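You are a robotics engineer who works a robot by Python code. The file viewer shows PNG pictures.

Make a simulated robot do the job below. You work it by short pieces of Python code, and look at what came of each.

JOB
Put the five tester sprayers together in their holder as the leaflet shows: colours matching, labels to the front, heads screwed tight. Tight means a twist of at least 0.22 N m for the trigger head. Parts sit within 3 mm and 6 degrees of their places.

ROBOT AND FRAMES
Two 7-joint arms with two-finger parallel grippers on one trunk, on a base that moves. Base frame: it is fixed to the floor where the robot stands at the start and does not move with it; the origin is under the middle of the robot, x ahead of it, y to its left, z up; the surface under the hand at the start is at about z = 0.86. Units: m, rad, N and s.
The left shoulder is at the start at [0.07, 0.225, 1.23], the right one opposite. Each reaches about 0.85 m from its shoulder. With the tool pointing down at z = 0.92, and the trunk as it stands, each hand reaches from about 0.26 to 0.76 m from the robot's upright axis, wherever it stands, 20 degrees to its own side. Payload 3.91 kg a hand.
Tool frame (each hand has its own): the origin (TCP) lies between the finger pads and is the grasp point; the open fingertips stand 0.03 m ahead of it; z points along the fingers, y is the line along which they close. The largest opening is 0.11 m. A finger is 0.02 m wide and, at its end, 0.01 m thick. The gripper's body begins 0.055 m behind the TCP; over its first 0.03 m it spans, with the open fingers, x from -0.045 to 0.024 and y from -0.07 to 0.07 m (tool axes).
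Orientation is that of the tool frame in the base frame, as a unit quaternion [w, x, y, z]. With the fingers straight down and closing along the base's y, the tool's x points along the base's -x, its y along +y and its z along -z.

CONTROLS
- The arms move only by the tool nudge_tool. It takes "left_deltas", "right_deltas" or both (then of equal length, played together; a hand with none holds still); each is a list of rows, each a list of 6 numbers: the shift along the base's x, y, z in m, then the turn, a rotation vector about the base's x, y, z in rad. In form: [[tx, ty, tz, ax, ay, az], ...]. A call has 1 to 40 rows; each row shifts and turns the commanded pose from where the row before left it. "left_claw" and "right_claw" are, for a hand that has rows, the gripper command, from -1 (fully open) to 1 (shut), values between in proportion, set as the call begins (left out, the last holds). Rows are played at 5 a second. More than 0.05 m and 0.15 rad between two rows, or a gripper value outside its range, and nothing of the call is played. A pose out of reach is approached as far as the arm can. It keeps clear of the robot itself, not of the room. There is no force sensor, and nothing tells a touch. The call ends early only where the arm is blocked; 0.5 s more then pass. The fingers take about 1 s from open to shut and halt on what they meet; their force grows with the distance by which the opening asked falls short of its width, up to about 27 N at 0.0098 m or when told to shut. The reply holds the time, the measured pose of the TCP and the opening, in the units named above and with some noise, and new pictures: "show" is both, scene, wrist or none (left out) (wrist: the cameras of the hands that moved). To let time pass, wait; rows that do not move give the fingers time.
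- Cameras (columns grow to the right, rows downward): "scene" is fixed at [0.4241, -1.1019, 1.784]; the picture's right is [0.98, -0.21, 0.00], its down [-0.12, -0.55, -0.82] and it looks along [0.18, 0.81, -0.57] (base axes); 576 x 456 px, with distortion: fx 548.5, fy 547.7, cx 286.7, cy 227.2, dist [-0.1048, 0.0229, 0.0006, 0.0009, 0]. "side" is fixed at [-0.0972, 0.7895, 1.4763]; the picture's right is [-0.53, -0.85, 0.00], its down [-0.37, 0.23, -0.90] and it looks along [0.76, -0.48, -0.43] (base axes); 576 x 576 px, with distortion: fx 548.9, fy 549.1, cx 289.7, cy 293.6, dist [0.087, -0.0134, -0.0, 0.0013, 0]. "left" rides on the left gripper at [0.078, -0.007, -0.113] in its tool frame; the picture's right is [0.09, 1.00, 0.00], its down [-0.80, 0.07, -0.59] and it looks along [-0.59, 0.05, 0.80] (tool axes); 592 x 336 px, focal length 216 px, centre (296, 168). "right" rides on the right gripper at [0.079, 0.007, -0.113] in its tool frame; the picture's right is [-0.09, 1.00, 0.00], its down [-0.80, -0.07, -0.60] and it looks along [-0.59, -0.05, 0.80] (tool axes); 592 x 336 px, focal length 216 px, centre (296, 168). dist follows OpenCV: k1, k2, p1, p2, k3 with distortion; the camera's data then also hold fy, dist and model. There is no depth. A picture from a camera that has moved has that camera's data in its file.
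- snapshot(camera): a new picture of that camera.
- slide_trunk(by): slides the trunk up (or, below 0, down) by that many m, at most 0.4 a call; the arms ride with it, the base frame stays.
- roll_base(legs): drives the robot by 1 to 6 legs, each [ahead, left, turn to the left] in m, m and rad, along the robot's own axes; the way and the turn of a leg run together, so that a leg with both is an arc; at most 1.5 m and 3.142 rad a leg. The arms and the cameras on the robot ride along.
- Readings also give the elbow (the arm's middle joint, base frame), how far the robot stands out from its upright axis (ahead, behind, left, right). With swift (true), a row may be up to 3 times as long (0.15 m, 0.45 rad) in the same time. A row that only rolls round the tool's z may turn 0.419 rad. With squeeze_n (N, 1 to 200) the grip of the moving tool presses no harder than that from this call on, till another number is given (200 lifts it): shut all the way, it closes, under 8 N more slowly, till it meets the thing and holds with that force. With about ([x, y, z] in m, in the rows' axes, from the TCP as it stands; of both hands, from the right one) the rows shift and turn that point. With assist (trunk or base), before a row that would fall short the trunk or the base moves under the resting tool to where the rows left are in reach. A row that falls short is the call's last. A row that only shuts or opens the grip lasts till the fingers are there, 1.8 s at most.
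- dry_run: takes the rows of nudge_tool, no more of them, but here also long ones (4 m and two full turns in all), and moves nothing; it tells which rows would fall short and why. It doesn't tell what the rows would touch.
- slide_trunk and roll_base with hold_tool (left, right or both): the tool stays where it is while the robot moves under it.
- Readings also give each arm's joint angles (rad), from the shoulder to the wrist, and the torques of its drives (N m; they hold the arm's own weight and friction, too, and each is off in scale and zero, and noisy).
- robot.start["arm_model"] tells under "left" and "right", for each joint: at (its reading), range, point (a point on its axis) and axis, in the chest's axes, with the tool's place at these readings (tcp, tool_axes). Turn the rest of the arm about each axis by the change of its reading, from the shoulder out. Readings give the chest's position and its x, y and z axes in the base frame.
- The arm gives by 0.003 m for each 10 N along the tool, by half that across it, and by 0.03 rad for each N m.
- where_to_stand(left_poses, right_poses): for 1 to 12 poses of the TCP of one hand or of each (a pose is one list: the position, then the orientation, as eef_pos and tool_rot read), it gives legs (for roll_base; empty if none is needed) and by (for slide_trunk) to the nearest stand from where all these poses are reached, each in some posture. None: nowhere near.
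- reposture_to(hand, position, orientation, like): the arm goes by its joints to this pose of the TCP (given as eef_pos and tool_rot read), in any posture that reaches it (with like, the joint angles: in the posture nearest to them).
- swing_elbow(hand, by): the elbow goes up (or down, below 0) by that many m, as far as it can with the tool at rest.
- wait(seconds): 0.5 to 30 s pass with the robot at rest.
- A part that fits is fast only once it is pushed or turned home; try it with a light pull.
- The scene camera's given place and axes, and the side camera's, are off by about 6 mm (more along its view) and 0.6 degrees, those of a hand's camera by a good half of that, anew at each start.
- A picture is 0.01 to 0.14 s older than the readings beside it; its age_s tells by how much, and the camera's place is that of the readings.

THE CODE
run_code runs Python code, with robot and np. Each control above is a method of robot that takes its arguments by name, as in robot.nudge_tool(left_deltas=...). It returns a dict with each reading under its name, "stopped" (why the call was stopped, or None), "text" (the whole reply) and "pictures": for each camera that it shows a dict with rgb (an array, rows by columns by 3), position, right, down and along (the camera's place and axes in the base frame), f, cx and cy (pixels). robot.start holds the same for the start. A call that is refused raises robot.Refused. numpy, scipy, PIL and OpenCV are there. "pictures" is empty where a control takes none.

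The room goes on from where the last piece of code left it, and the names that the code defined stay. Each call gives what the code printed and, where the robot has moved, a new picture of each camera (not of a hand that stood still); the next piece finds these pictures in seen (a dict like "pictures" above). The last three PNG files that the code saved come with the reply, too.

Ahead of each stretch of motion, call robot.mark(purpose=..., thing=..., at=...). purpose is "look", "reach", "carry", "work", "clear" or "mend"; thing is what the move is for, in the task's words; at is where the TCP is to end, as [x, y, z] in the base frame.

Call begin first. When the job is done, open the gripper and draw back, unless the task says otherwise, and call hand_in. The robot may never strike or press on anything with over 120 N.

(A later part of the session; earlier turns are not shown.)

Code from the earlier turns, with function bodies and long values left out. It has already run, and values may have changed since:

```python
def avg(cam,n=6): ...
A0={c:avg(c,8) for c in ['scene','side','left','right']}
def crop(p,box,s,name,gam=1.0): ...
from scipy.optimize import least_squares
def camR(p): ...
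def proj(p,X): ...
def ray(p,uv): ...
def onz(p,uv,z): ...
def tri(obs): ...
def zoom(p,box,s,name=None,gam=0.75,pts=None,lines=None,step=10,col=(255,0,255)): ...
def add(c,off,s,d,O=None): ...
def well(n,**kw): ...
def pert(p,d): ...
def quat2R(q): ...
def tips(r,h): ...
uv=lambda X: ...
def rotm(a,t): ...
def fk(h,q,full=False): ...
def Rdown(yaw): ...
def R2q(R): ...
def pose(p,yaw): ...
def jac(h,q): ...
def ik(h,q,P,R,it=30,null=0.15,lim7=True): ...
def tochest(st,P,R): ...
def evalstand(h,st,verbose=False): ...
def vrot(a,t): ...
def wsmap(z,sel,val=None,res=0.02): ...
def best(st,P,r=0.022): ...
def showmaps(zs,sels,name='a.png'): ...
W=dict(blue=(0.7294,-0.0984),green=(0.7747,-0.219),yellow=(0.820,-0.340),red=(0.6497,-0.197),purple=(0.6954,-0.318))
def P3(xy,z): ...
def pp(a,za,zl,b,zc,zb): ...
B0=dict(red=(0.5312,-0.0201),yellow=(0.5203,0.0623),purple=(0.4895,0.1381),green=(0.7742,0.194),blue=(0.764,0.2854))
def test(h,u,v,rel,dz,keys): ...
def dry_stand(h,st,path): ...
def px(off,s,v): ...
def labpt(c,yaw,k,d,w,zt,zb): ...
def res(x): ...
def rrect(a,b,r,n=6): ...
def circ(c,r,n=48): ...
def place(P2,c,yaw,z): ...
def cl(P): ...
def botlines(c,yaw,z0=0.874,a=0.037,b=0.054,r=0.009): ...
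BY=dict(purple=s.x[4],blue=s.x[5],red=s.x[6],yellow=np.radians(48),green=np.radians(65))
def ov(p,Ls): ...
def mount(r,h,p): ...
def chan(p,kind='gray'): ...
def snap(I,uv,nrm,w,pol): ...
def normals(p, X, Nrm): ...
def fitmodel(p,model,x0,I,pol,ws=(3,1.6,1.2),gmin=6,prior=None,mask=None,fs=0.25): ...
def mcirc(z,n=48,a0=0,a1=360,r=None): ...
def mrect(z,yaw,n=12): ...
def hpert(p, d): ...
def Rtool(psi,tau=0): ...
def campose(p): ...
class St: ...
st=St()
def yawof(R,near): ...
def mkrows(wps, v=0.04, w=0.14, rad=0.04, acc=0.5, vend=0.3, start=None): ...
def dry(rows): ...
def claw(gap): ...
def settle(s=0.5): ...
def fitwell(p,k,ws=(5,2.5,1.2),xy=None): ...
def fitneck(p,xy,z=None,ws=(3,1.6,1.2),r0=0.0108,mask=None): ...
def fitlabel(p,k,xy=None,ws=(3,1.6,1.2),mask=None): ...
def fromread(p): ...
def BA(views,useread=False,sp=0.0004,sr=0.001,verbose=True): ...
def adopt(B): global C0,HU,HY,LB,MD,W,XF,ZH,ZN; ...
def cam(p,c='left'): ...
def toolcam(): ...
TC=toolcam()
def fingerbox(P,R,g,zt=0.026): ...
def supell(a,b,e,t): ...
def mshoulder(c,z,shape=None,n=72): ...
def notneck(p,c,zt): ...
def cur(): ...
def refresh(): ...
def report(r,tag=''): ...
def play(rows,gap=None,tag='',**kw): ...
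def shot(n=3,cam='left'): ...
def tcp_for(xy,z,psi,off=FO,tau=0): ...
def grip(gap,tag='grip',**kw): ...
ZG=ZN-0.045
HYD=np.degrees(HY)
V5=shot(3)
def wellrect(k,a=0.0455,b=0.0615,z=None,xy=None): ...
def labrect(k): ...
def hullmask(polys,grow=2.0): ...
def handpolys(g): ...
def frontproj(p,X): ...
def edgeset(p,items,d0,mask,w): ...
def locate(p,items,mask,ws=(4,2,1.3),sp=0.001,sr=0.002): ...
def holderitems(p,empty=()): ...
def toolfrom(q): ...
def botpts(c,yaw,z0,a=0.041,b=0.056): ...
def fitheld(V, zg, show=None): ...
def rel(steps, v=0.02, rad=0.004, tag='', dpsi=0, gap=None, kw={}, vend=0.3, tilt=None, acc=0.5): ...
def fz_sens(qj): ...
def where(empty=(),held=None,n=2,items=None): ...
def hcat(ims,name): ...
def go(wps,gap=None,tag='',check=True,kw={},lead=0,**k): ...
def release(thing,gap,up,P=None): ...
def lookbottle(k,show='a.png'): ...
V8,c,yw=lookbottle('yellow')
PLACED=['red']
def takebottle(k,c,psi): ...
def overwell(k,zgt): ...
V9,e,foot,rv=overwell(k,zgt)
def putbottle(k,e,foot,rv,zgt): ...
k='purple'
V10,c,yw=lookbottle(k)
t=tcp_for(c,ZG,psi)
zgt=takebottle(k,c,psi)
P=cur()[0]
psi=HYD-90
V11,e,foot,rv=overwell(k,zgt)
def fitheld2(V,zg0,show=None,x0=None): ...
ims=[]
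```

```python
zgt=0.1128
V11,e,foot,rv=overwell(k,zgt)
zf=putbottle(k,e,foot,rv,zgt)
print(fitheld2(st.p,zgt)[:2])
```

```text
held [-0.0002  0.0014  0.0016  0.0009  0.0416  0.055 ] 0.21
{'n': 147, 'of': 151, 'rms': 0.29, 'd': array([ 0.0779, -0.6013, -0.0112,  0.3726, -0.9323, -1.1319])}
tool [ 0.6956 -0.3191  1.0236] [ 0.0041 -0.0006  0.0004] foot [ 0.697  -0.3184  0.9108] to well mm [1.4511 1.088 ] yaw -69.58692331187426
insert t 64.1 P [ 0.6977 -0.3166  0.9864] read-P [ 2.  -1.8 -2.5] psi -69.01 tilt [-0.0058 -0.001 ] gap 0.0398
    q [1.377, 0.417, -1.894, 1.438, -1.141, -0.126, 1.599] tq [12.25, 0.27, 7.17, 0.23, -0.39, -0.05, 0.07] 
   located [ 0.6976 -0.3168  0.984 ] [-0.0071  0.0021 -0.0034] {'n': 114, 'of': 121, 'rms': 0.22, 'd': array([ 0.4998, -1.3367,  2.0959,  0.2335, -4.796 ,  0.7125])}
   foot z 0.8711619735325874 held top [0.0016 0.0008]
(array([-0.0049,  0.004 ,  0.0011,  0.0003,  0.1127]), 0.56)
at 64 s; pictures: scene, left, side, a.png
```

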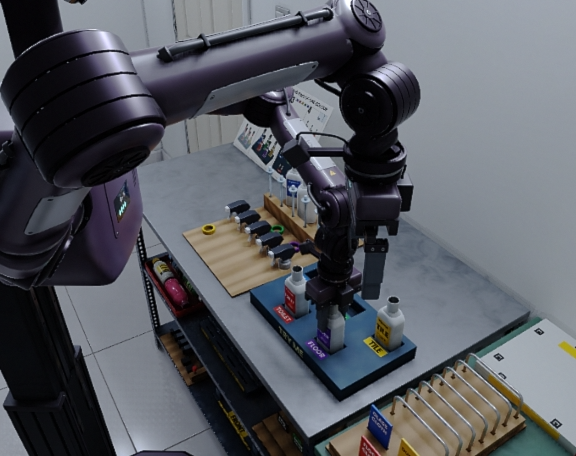

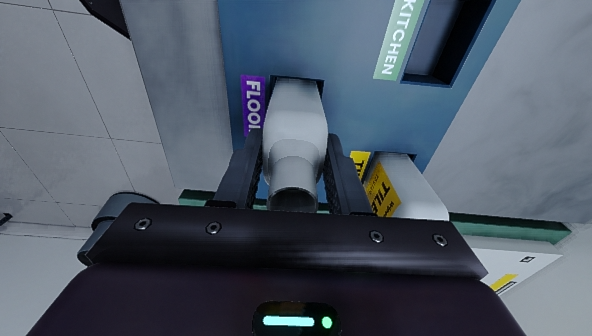

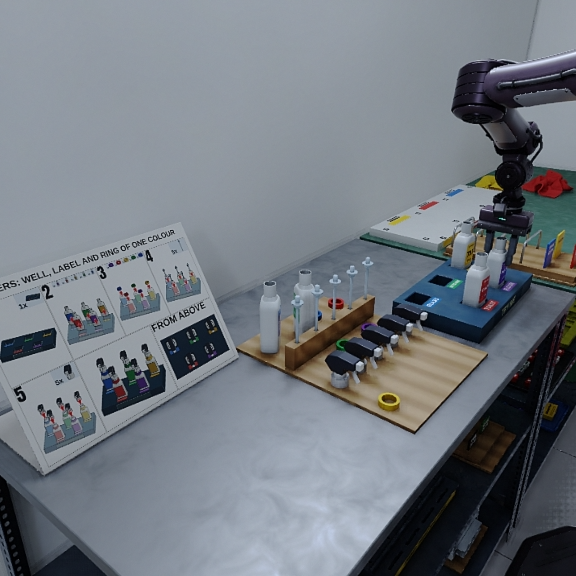

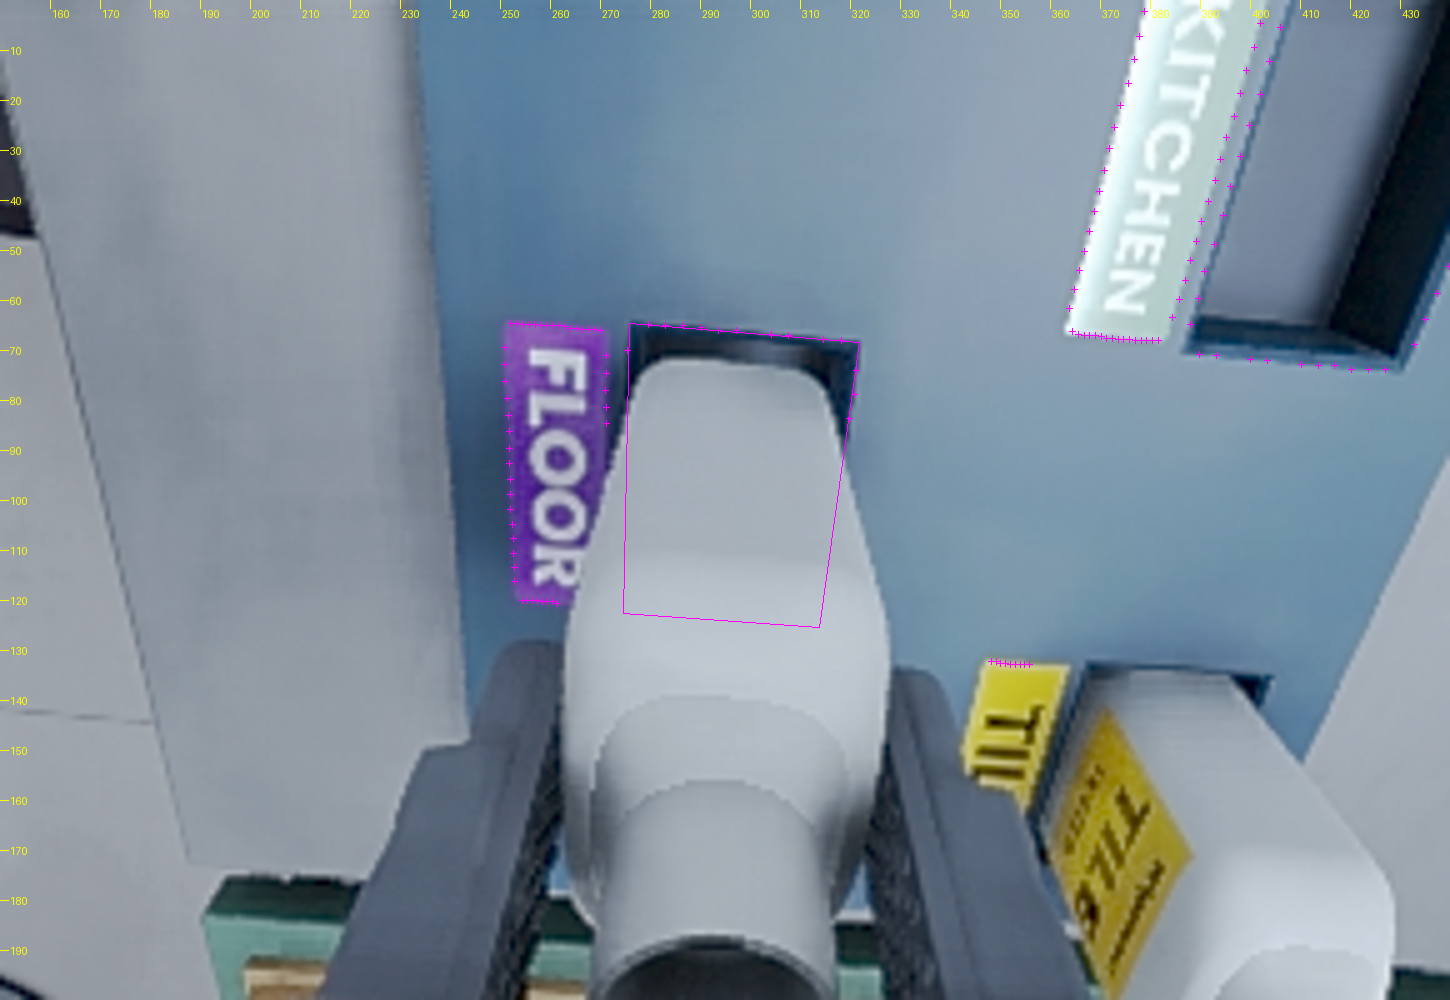

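```python
print('tube top',tri([(cam(A0['left']),px((130,0),7,(1105,1203))),(cam(A0['side'],'side'),px((232,250),9,(590,415))),(cam(A0['right'],'right'),px((345,0),6,(1412,1100)))]))
PLACED.append('purple'); P=cur()[0]
release('purple FLOOR bottle',0.056,1.06)
k='green'; BY[k]=np.radians(69); robot.mark(purpose='reach',thing='green KITCHEN bottle',at=[*map(float,B0[k]),float(ZG)])
psi=np.degrees(BY[k])-270
go([(P[0],P[1],1.085,st.psi),tcp_for(B0[k],1.085,psi),tcp_for(B0[k],1.068,psi)],rad=[0.03,0.016],tag='pre green',v=0.045)
V12,c,yw=lookbottle(k)
psi=np.degrees(yw)-270; t=tcp_for(c,ZG,psi)
rows,Q=mkrows([t,(t[0],t[1],1.155,psi),(0.785,-0.03,1.155,-125),tcp_for(W[k],1.06,HYD-90),tcp_for(W[k],0.98,HYD-90)],rad=[0.001,0.02,0.05,0.03]); print(dry(rows))
```

```text
tube top (array([0.6872, 0.2744, 1.0238]), [array([-0.2,  0.2]), array([0.2, 0.6]), array([0.6, 0.5])])
open t 64.9 P [ 0.6978 -0.3176  0.9832] read-P [ 0.8 -0.4 -0.3] psi -68.98 tilt [-0.0057 -0.0009] gap 0.0559
    q [1.375, 0.417, -1.895, 1.436, -1.141, -0.127, 1.597] tq [13.82, -0.04, 7.97, 0.79, -0.16, -0.13, 0.07] 
pre green t 70.1 P [0.7797 0.1984 1.0668] read-P [ 0.6 -2.3  0.6] psi -200.74 tilt [-0.0009  0.0014] gap 0.0559
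    q [1.667, 1.152, -2.183, 0.906, -1.162, 0.349, -1.908] tq [10.7, -0.7, 5.95, -2.31, -0.15, -0.09, 0.05] 
green neck [0.7769 0.1978 0.011 ] vs map [-1.1772  0.803 ] {'n': 48, 'of': 48, 'rms': 0.14} yaw 72.89489903597861 {'n': 39, 'of': 72, 'rms': 0.21}
None
at 70 s; pictures: scene, left, side, a.png
```

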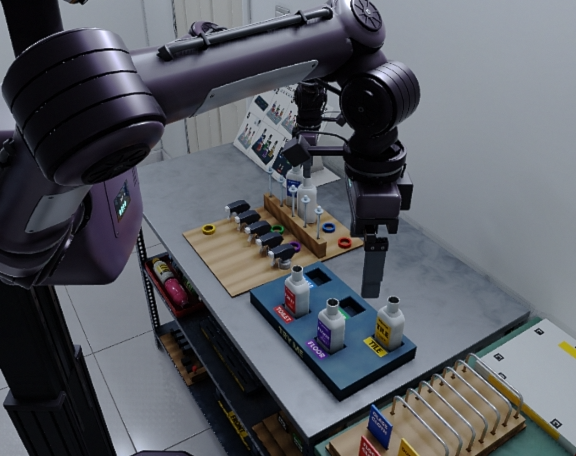

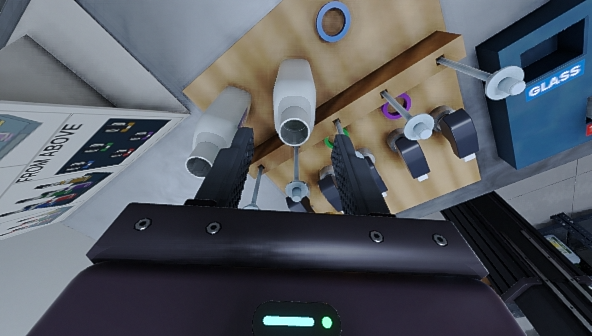

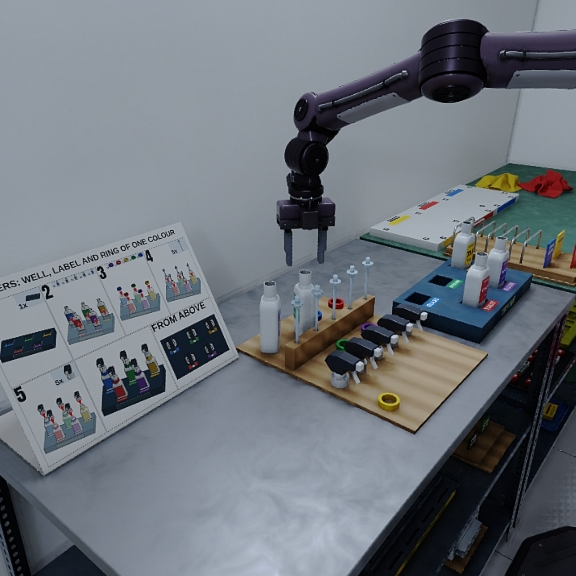

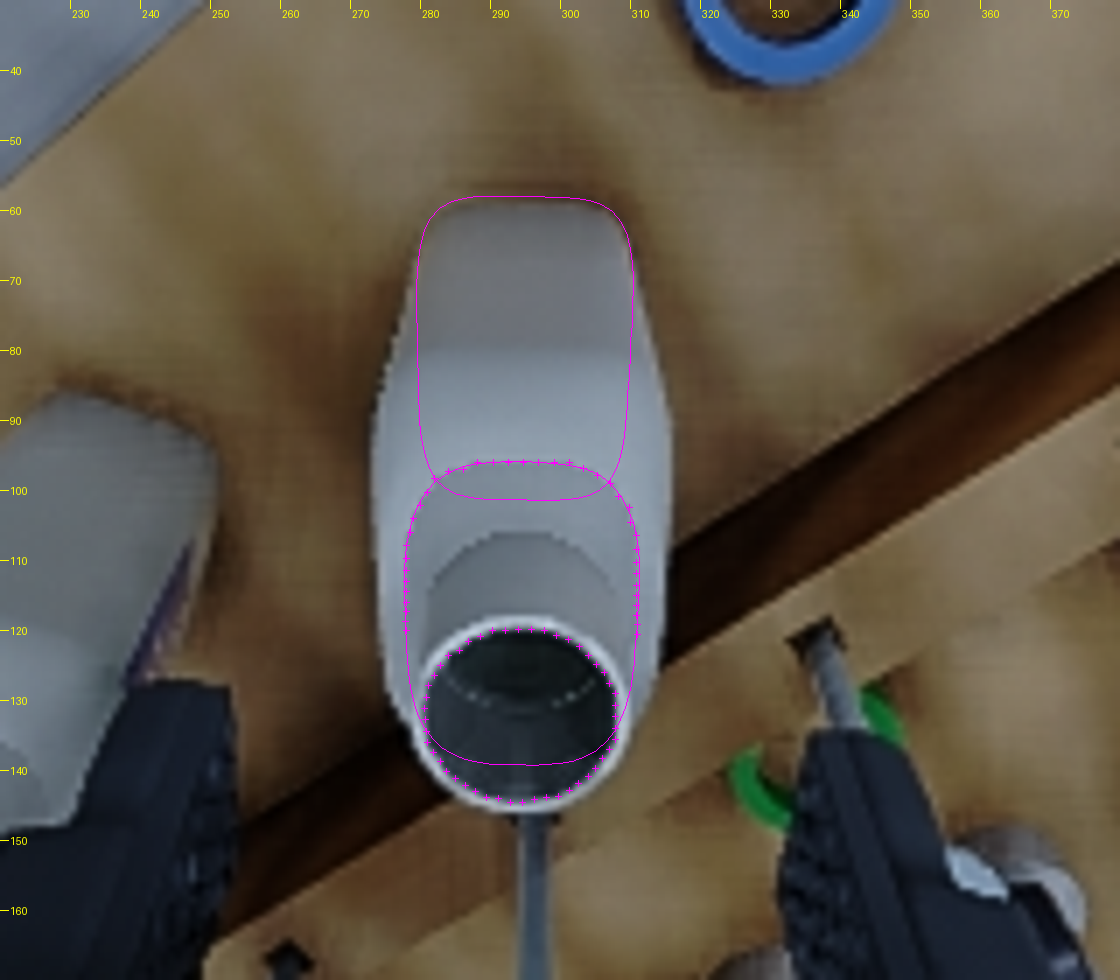

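```python
def takebottle(k,c,psi):
    P=cur()[0]; t=tcp_for(c,ZG+0.0005,psi)
    go([(t[0],t[1],1.045,psi),t],tag='down',v=0.025,rad=0.02)
    grip(0,squeeze_n=25)
    V=shot(2); x=fitheld2(V,0.106)[0]; print('   in hand',x); return x[4]+0.001
zgt=takebottle(k,c,psi)
P=cur()[0]; psi=HYD-90
robot.mark(purpose='carry',thing='green KITCHEN bottle',at=[*map(float,W[k]),float(ZG)])
go([(P[0],P[1],1.165,st.psi),(0.785,-0.04,1.16,-115),tcp_for(W[k],1.07,psi),tcp_for(W[k],1.026,psi)],rad=[0.025,0.05,0.035],tag='over well')
settle(0.5)
x=fitheld2(shot(2),zgt)[0]; print('in hand',x); zgt=x[4]+0.001
V13,e,foot,rv=overwell(k,zgt)
```

```text
down t 71.7 P [0.7772 0.1979 0.9793] read-P [ 0.9 -1.3 -0.1] psi -197.58 tilt [-0.002 -0.002] gap 0.0559
    q [1.367, 1.033, -2.143, 0.742, -0.932, 0.445, -1.777] tq [11.06, 3.11, 4.07, -3.07, -0.06, -0.05, 0.03] 
grip t 72.8 P [0.7774 0.1969 0.9807] read-P [-0.7 -1.8 -1. ] psi -197.55 tilt [-0.004  -0.0004] gap 0.0398
    q [1.37, 1.035, -2.143, 0.744, -0.935, 0.445, -1.778] tq [10.61, 2.99, 4.05, -2.51, -0.11, -0.03, 0.02] 
   in hand [-0.0005  0.0007  0.003   0.0012  0.1057]
over well t 78.6 P [ 0.7757 -0.2185  1.0263] read-P [ 0.5  0.8 -1.1] psi -69.65 tilt [-0.0029  0.0054] gap 0.0398
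    q [1.543, 0.595, -1.988, 1.365, -1.14, 0.063, 1.356] tq [14.84, 0.74, 7.76, -0.8, -0.04, 0.02, -0.04] 
wait t 79.1 P [ 0.7759 -0.2185  1.0263] read-P [ 0.4  0.8 -1.1] psi -69.64 tilt [-0.0028  0.0053] gap 0.0398
    q [1.543, 0.595, -1.988, 1.365, -1.14, 0.063, 1.356] tq [14.41, 0.33, 7.74, -0.73, -0.11, 0.0, 0.03] 
in hand [-0.0002  0.0006  0.0031  0.0015  0.1055]
held [-0.0003  0.0005  0.0024  0.001   0.0408  0.055 ] 0.27
{'n': 89, 'of': 89, 'rms': 0.24, 'd': array([-0.1157, -1.2357, -0.2911,  0.1251, -0.0049,  0.2714])}
tool [ 0.7753 -0.2175  1.0258] [-0.0026  0.0052 -0.0002] foot [ 0.7753 -0.2179  0.9193] to well mm [3.3433 0.072 ] yaw -69.65464507615296
at 79 s; pictures: scene, left, side, a.png
```

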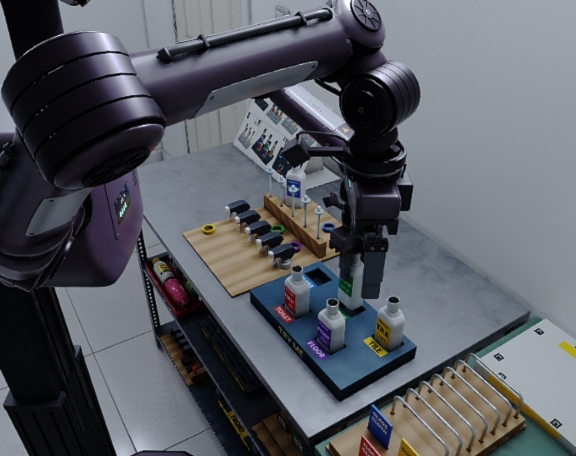

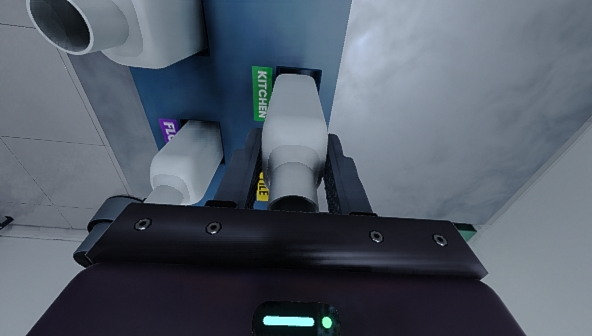

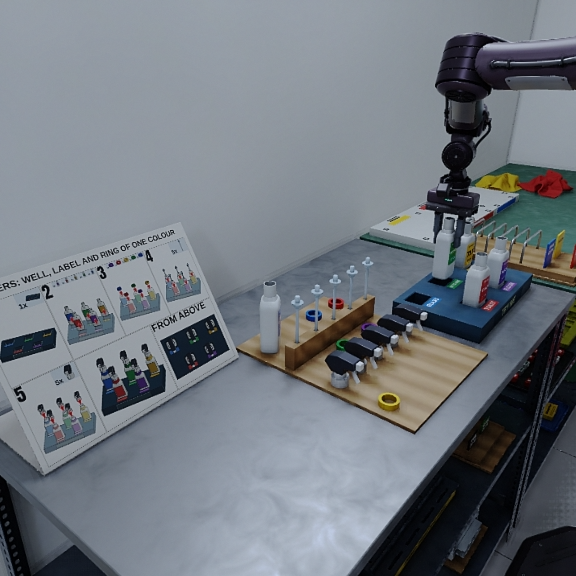

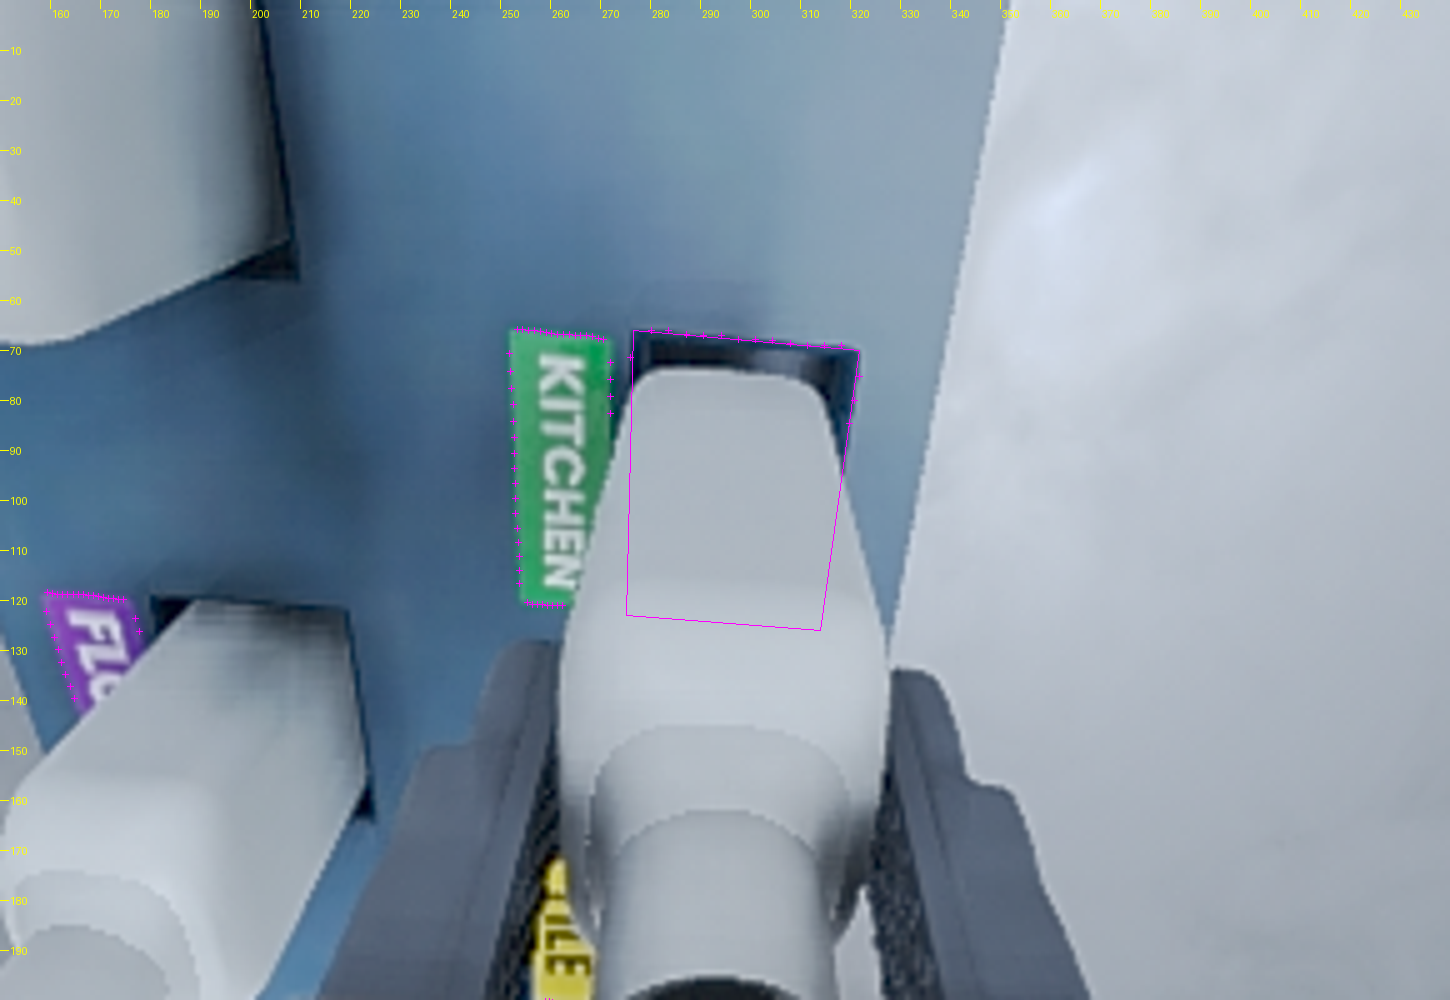

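```python
zf=putbottle(k,e,foot,rv,zgt)
CS=cam(A0['side'],'side'); CC=cam(A0['scene'],'scene')
print('leaflet top right',tri([(CS,np.array((181,222.5))),(CC,np.array((333.5,107.)))]),'bottom right',onz(CS,(239,358),0.868))
```

```text
insert t 81.4 P [ 0.7783 -0.2193  0.981 ] read-P [ 2.4 -1.1 -0.3] psi -69.24 tilt [0.0023 0.0003] gap 0.0398
    q [1.457, 0.531, -2.032, 1.248, -1.049, 0.059, 1.332] tq [12.76, 0.07, 6.47, -1.13, 0.33, -0.15, 0.0] 
   located [ 0.7784 -0.2176  0.9806] [ 0.0032 -0.0006  0.0013] {'n': 65, 'of': 65, 'rms': 0.2, 'd': array([ 0.5489, -1.402 , -0.5198,  0.4225,  1.7351, -0.3255])}
   foot z 0.8740849350779873 held top [0.0024 0.0011]
leaflet top right (array([0.9139, 0.4101, 1.1324]), [array([-0.4, -0.9]), array([-0.2,  0.6])]) bottom right [0.7748 0.3615 0.868 ]
at 81 s; pictures: scene, left, side
```

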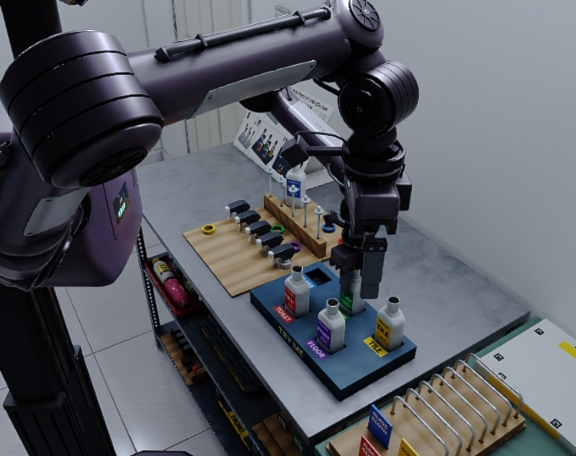

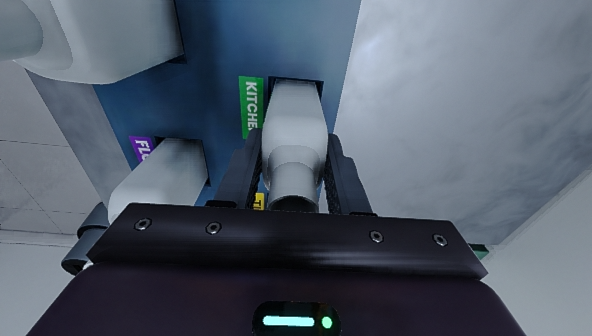

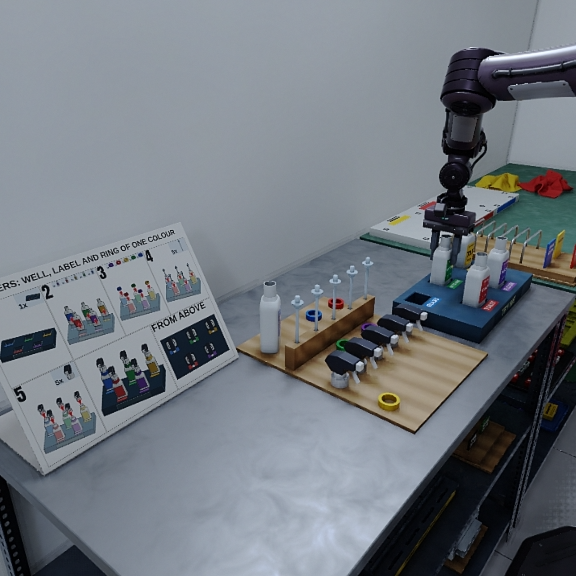

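```python
PLACED.append('green'); P=cur()[0]
release('green KITCHEN bottle',0.056,1.06)
k='blue'; robot.mark(purpose='reach',thing='blue GLASS bottle',at=[*map(float,B0[k]),float(ZG)])
psi=np.degrees(BY[k])+90; print(psi)
go([(P[0],P[1],1.085,st.psi),tcp_for(B0[k],1.085,psi),tcp_for(B0[k],1.068,psi)],rad=[0.03,0.016],tag='pre blue',v=0.045)
V14,c,yw=lookbottle(k)
psi=np.degrees(yw)+90; t=tcp_for(c,ZG,psi)
rows,Q=mkrows([t,(t[0],t[1],1.165,psi),(0.745,0.0,1.16,-60),tcp_for(W[k],1.13,HYD-90),tcp_for(W[k],0.98,HYD-90)],rad=[0.001,0.025,0.04,0.04]); print(dry(rows))
```

```text
open t 82.1 P [ 0.7795 -0.2187  0.9772] read-P [ 1.  -0.5 -0.1] psi -69.18 tilt [0.0042 0.0009] gap 0.0557
    q [1.452, 0.531, -2.032, 1.248, -1.045, 0.056, 1.333] tq [14.83, 0.66, 7.42, -0.76, -0.06, -0.09, 0.1] 
-35.944153592638514
pre blue t 86.5 P [0.7668 0.287  1.0684] read-P [ 1.2 -0.4  0.3] psi -36.16 tilt [-0.0058  0.0034] gap 0.0557
    q [1.421, 0.956, -2.318, 0.307, -1.115, 0.777, 0.726] tq [10.9, 2.78, 1.65, -4.5, -0.1, -0.02, -0.02] 
blue neck [0.7675 0.2877 0.011 ] vs map [-0.2964 -0.843 ] {'n': 48, 'of': 48, 'rms': 0.12} yaw -125.79179322761807 {'n': 39, 'of': 72, 'rms': 0.28}
None
at 87 s; pictures: scene, left, side, a.png
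```

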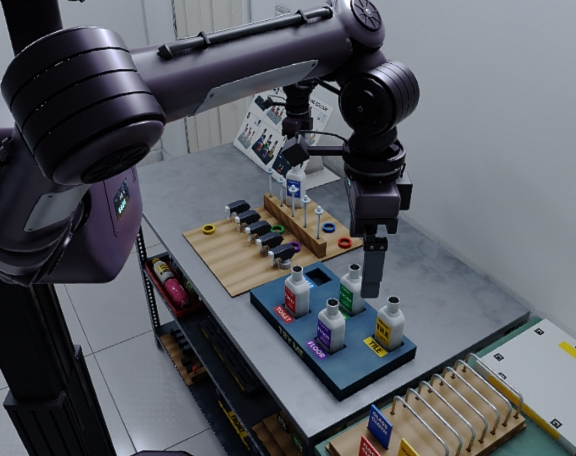

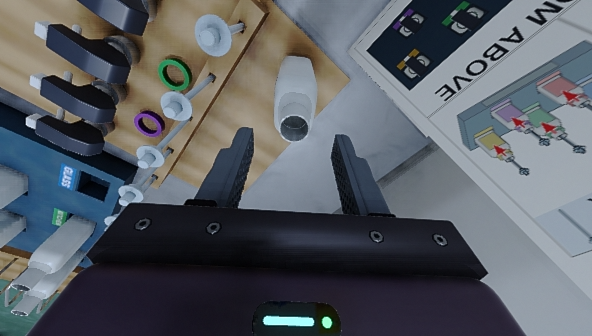

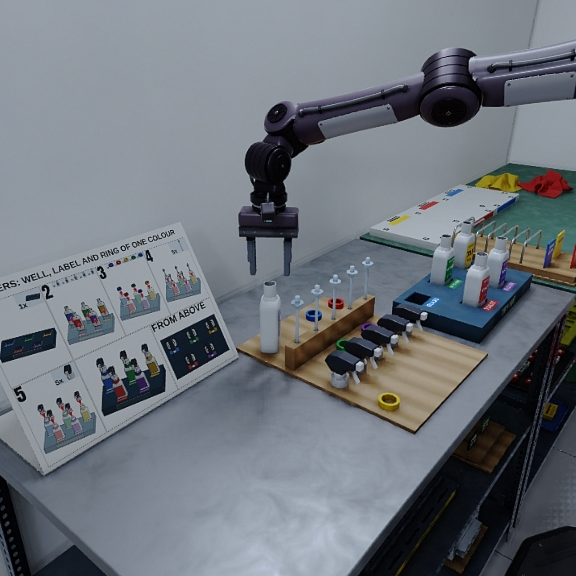

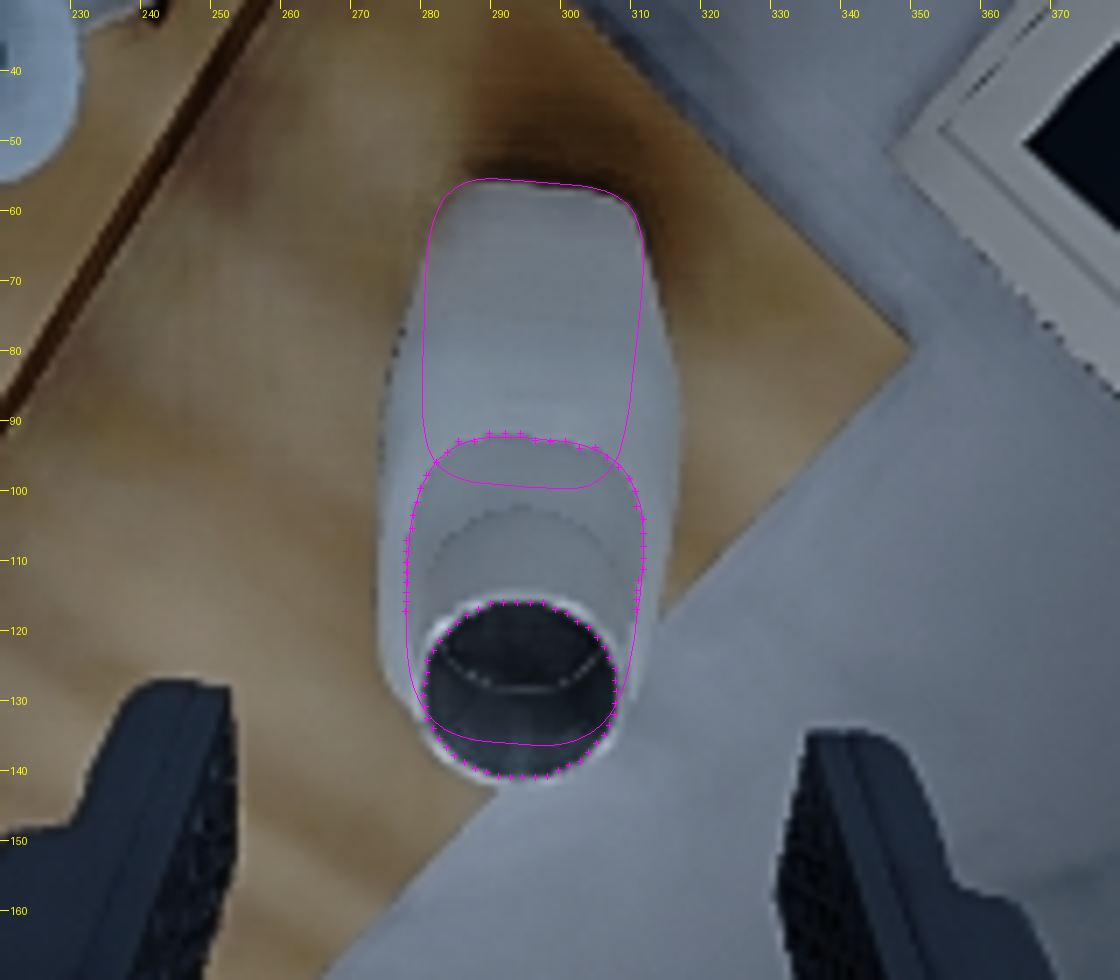

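```python
zgt=takebottle(k,c,psi); V14b=st.p
P=cur()[0]; psi=HYD-90
robot.mark(purpose='carry',thing='blue GLASS bottle',at=[*map(float,W[k]),float(ZG)])
go([(P[0],P[1],1.165,st.psi),(0.745,0.0,1.165,-60),tcp_for(W[k],1.15,psi),tcp_for(W[k],1.026,psi)],rad=[0.025,0.04,0.04],tag='over well')
settle(0.5)
x=fitheld2(shot(2),zgt)[0]; print('in hand',x); zgt=x[4]+0.001
V15,e,foot,rv=overwell(k,zgt)
im=zoom(V14,(350,0,592,260),5,None,gam=0.6,step=0).rotate(-135,expand=True); im.save('b.png')
```

```text
down t 88.7 P [0.7654 0.2889 0.9799] read-P [ 0.3 -0.7 -1.1] psi -35.44 tilt [ 0.0037 -0.005 ] gap 0.0557
    q [1.14, 0.88, -2.426, 0.225, -0.641, 0.948, 1.154] tq [10.81, 6.25, 0.88, -5.42, -0.14, 0.05, -0.02] 
grip t 90.1 P [0.7673 0.2874 0.9793] read-P [-1.4  1.5  0.2] psi -35.51 tilt [ 0.0064 -0.0038] gap 0.0399
    q [1.14, 0.874, -2.429, 0.22, -0.644, 0.948, 1.155] tq [10.54, 6.38, 0.45, -5.41, -0.15, -0.05, 0.03] 
   in hand [-0.0022  0.0015  0.0004  0.0008  0.105 ]
over well t 95.0 P [ 0.7319 -0.097   1.0275] read-P [ 1.5  0.1 -0.4] psi -69.48 tilt [-0.0017  0.0006] gap 0.0399
    q [1.66, 0.965, -2.147, 1.642, -1.063, 0.014, 1.236] tq [11.74, 0.15, 7.88, -0.15, -0.04, -0.09, 0.07] 
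wait t 95.5 P [ 0.7316 -0.097   1.0276] read-P [ 1.5  0.1 -0.4] psi -69.49 tilt [-0.0017  0.0003] gap 0.0399
    q [1.66, 0.967, -2.147, 1.644, -1.063, 0.014, 1.236] tq [11.99, -0.44, 7.88, -0.55, -0.06, 0.0, 0.0] 
in hand [-0.0018  0.0012  0.0017  0.0013  0.1035]
held [-0.0018  0.0011  0.0011  0.0009  0.0405  0.055 ] 0.24
{'n': 94, 'of': 94, 'rms': 0.2, 'd': array([ 0.5924, -0.1473, -0.1884,  3.6307,  0.0352, -0.2304])}
tool [ 0.7319 -0.0962  1.0274] [0.0016 0.002  0.0002] foot [ 0.7333 -0.0973  0.9229] to well mm [-0.3032  0.9781] yaw -69.47727063883664
at 96 s; pictures: scene, left, side, a.png, b.png
```

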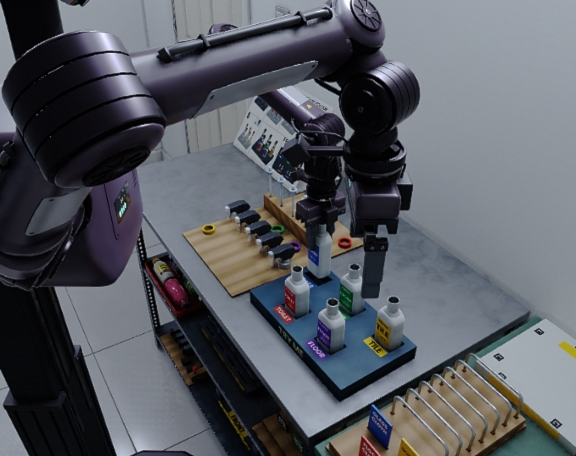

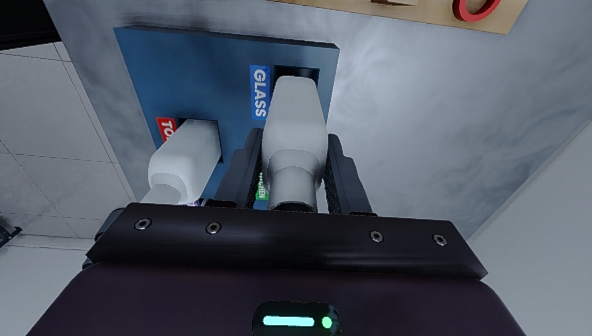

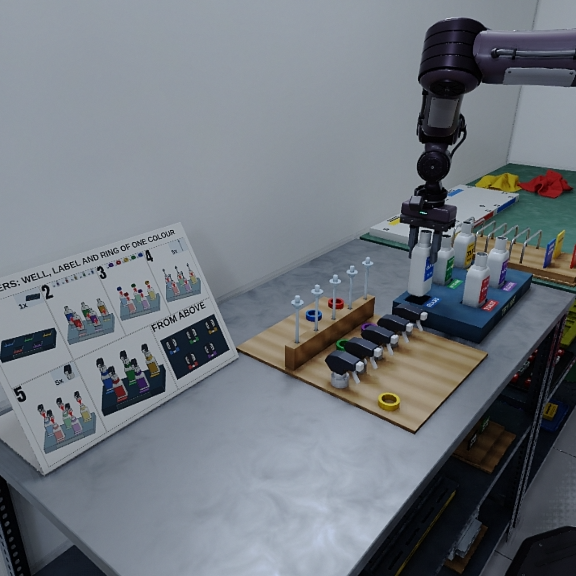

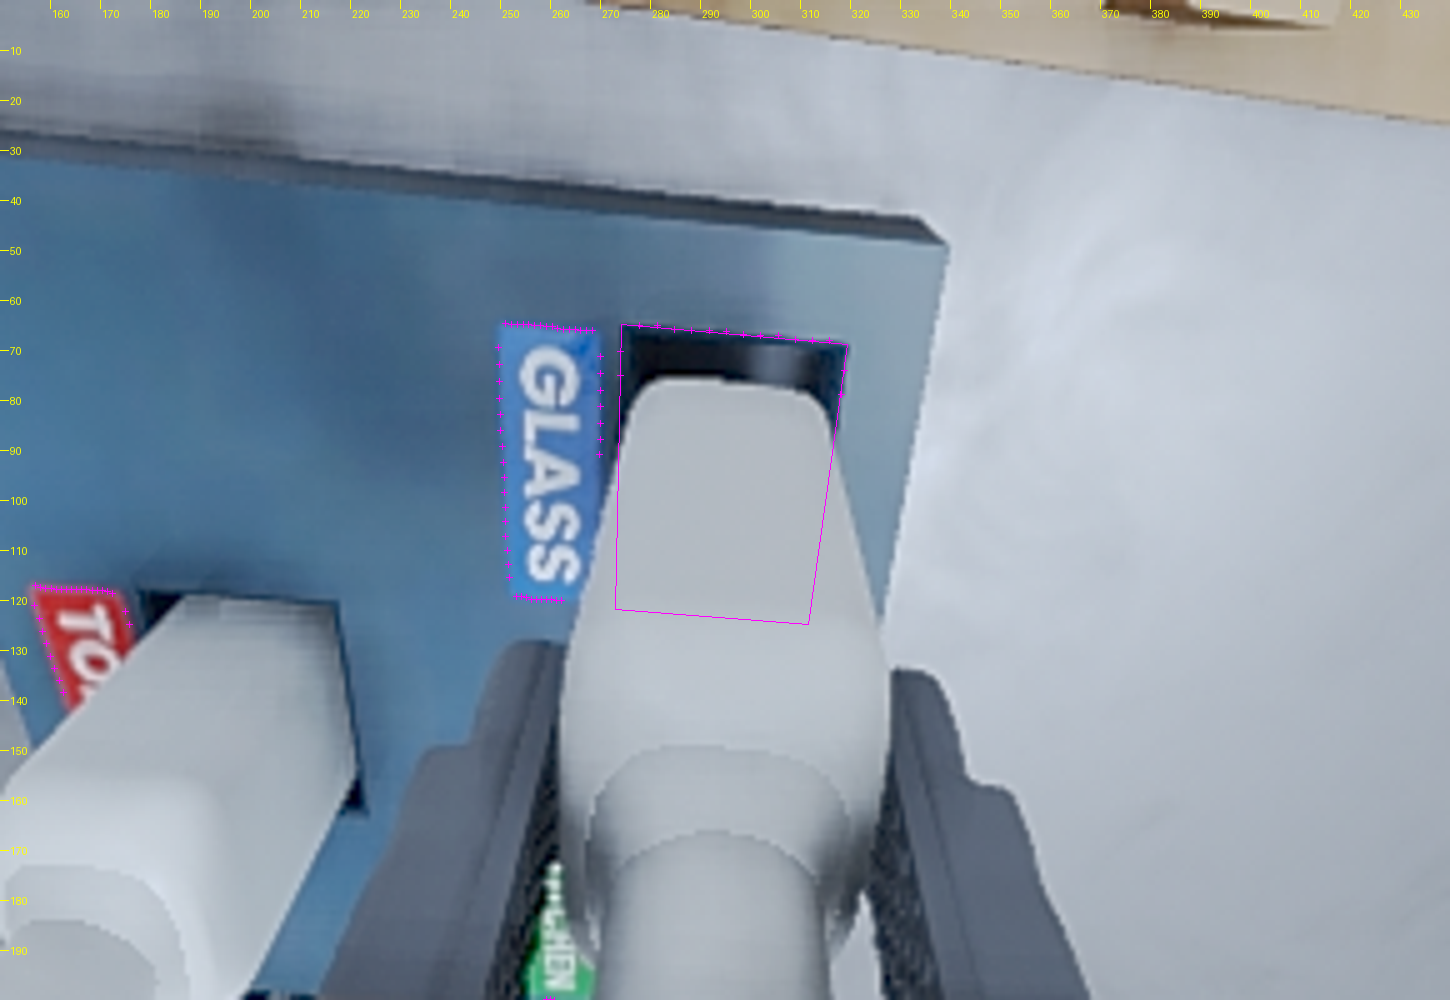

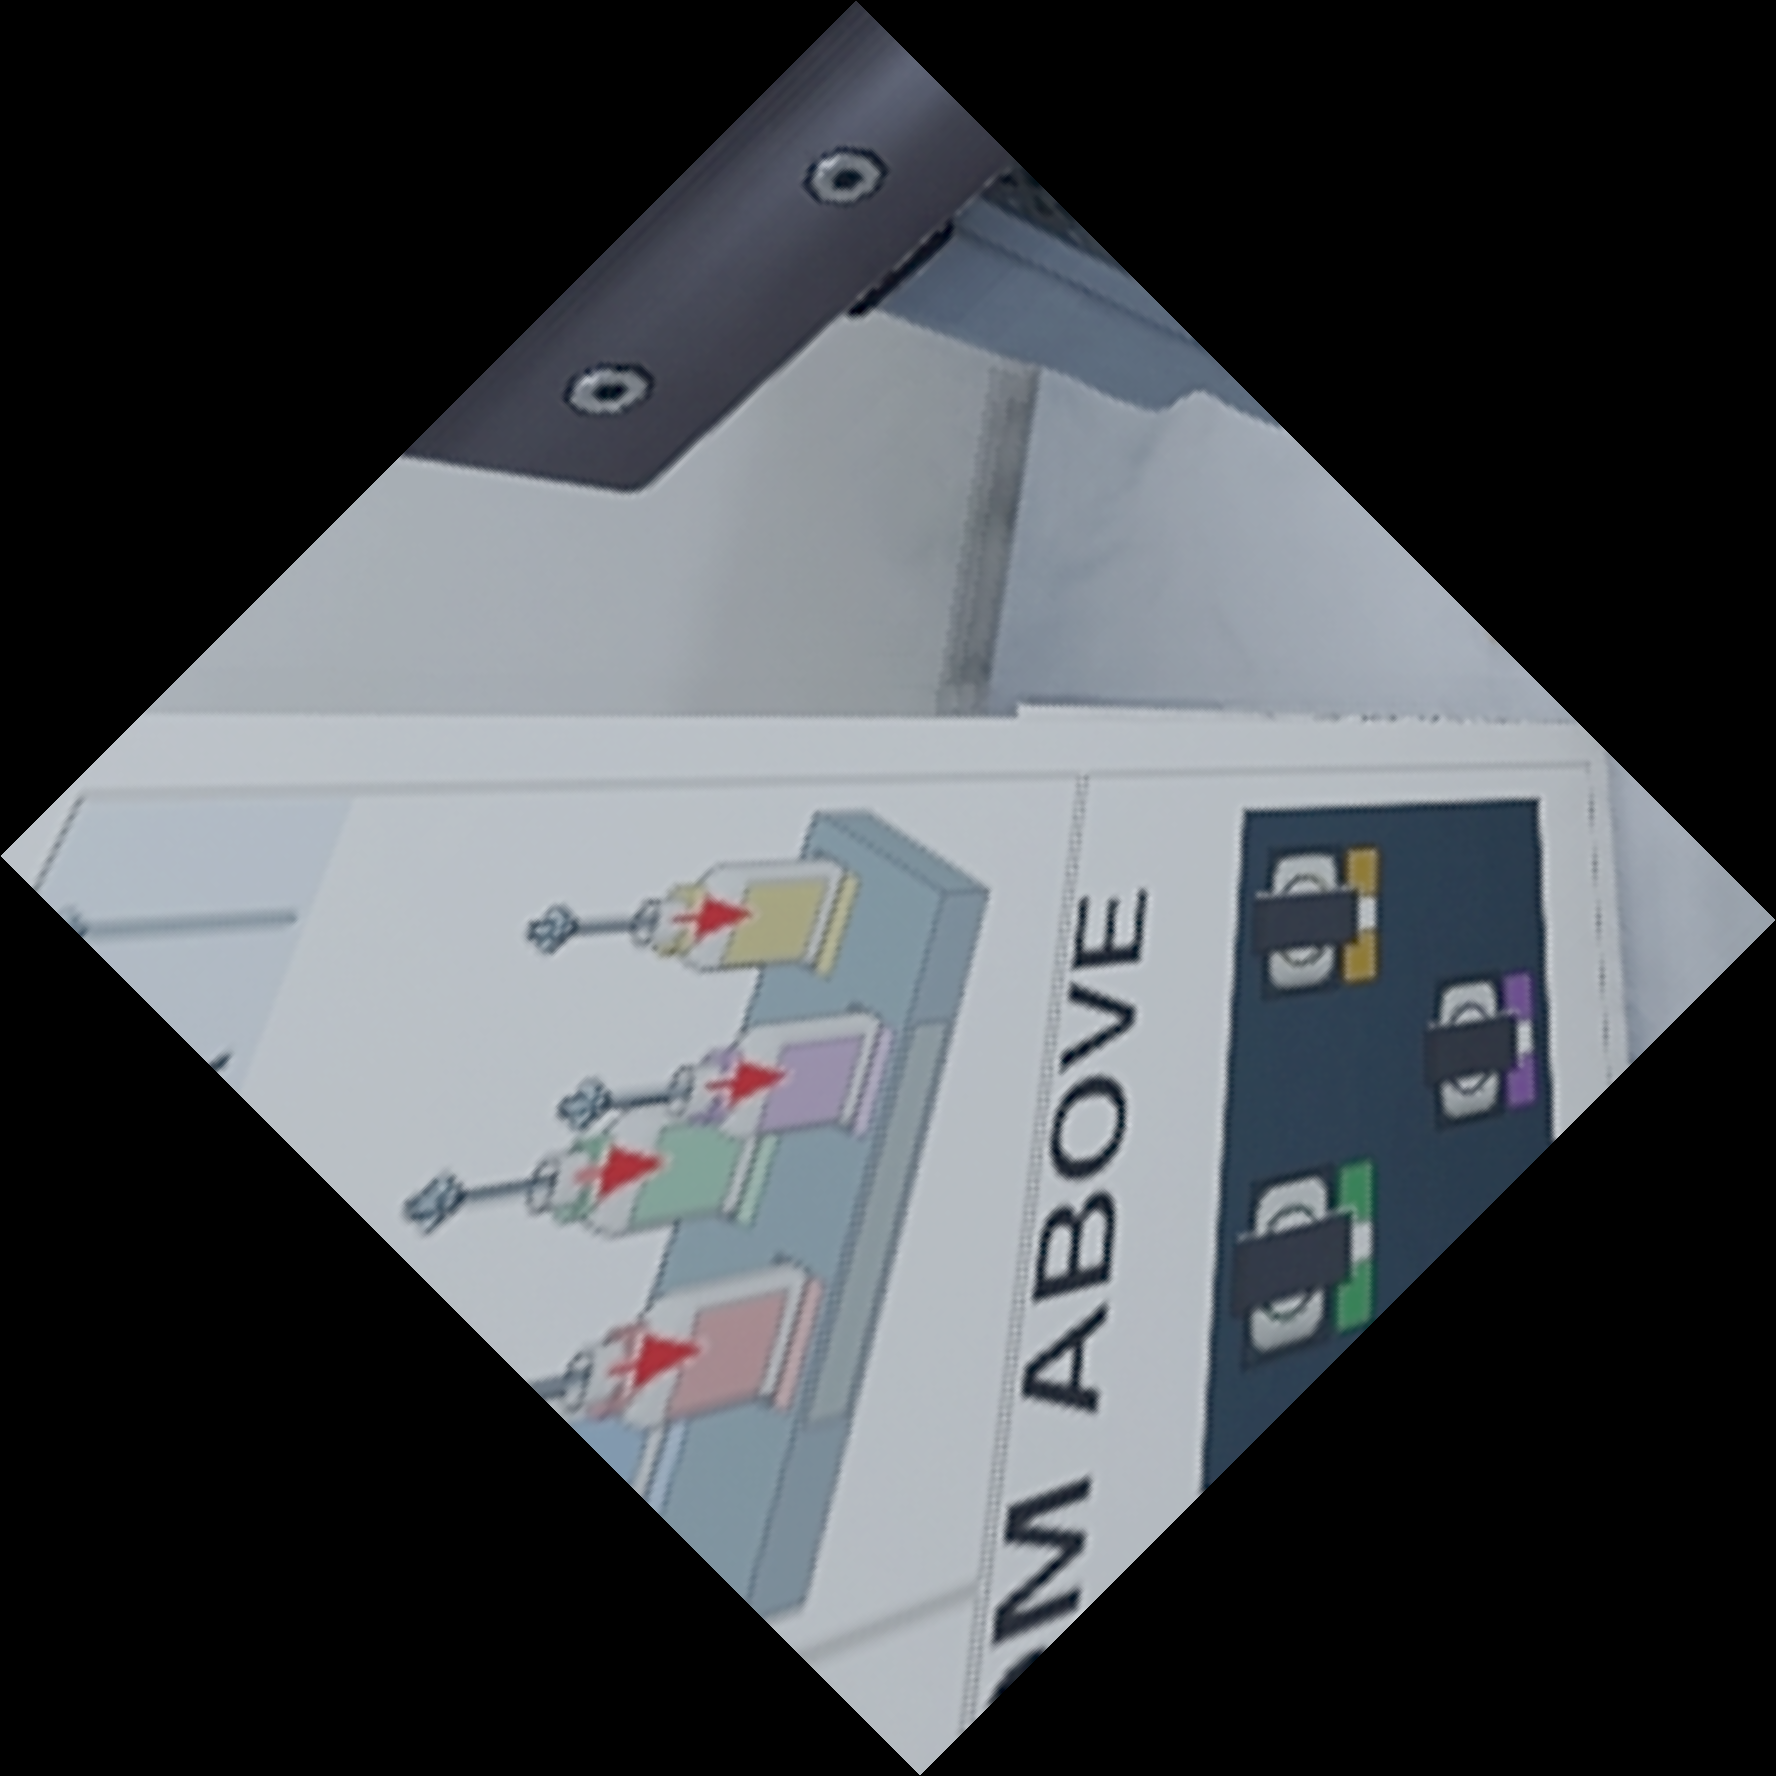

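```python
zf=putbottle(k,e,foot,rv,zgt); PLACED.append('blue')
zoom(cam(V14),(15,0,275,215),6,'a.png',gam=0.6)
zoom(cam(V12),(300,0,540,215),6,'b.png',gam=0.6)
zoom(cam(V8),(110,0,270,175),8,'c.png',gam=0.6)
```

```text
insert t 97.8 P [ 0.7318 -0.0944  0.9791] read-P [ 0.6 -1.4 -0.1] psi -69.39 tilt [-0.0031 -0.0008] gap 0.0399
    q [1.536, 0.911, -2.154, 1.541, -0.956, -0.007, 1.204] tq [9.05, -0.12, 5.65, -0.86, 0.19, -0.15, 0.07] 
   located [ 0.7311 -0.0939  0.9791] [-0.0027 -0.0006 -0.0003] {'n': 61, 'of': 61, 'rms': 0.14, 'd': array([-0.4157, -0.5432, -0.3853,  0.4553, -0.1614,  0.2882])}
   foot z 0.8745721102446802 held top [0.0011 0.0009]
at 98 s; pictures: scene, left, side, a.png, b.png, c.png
```

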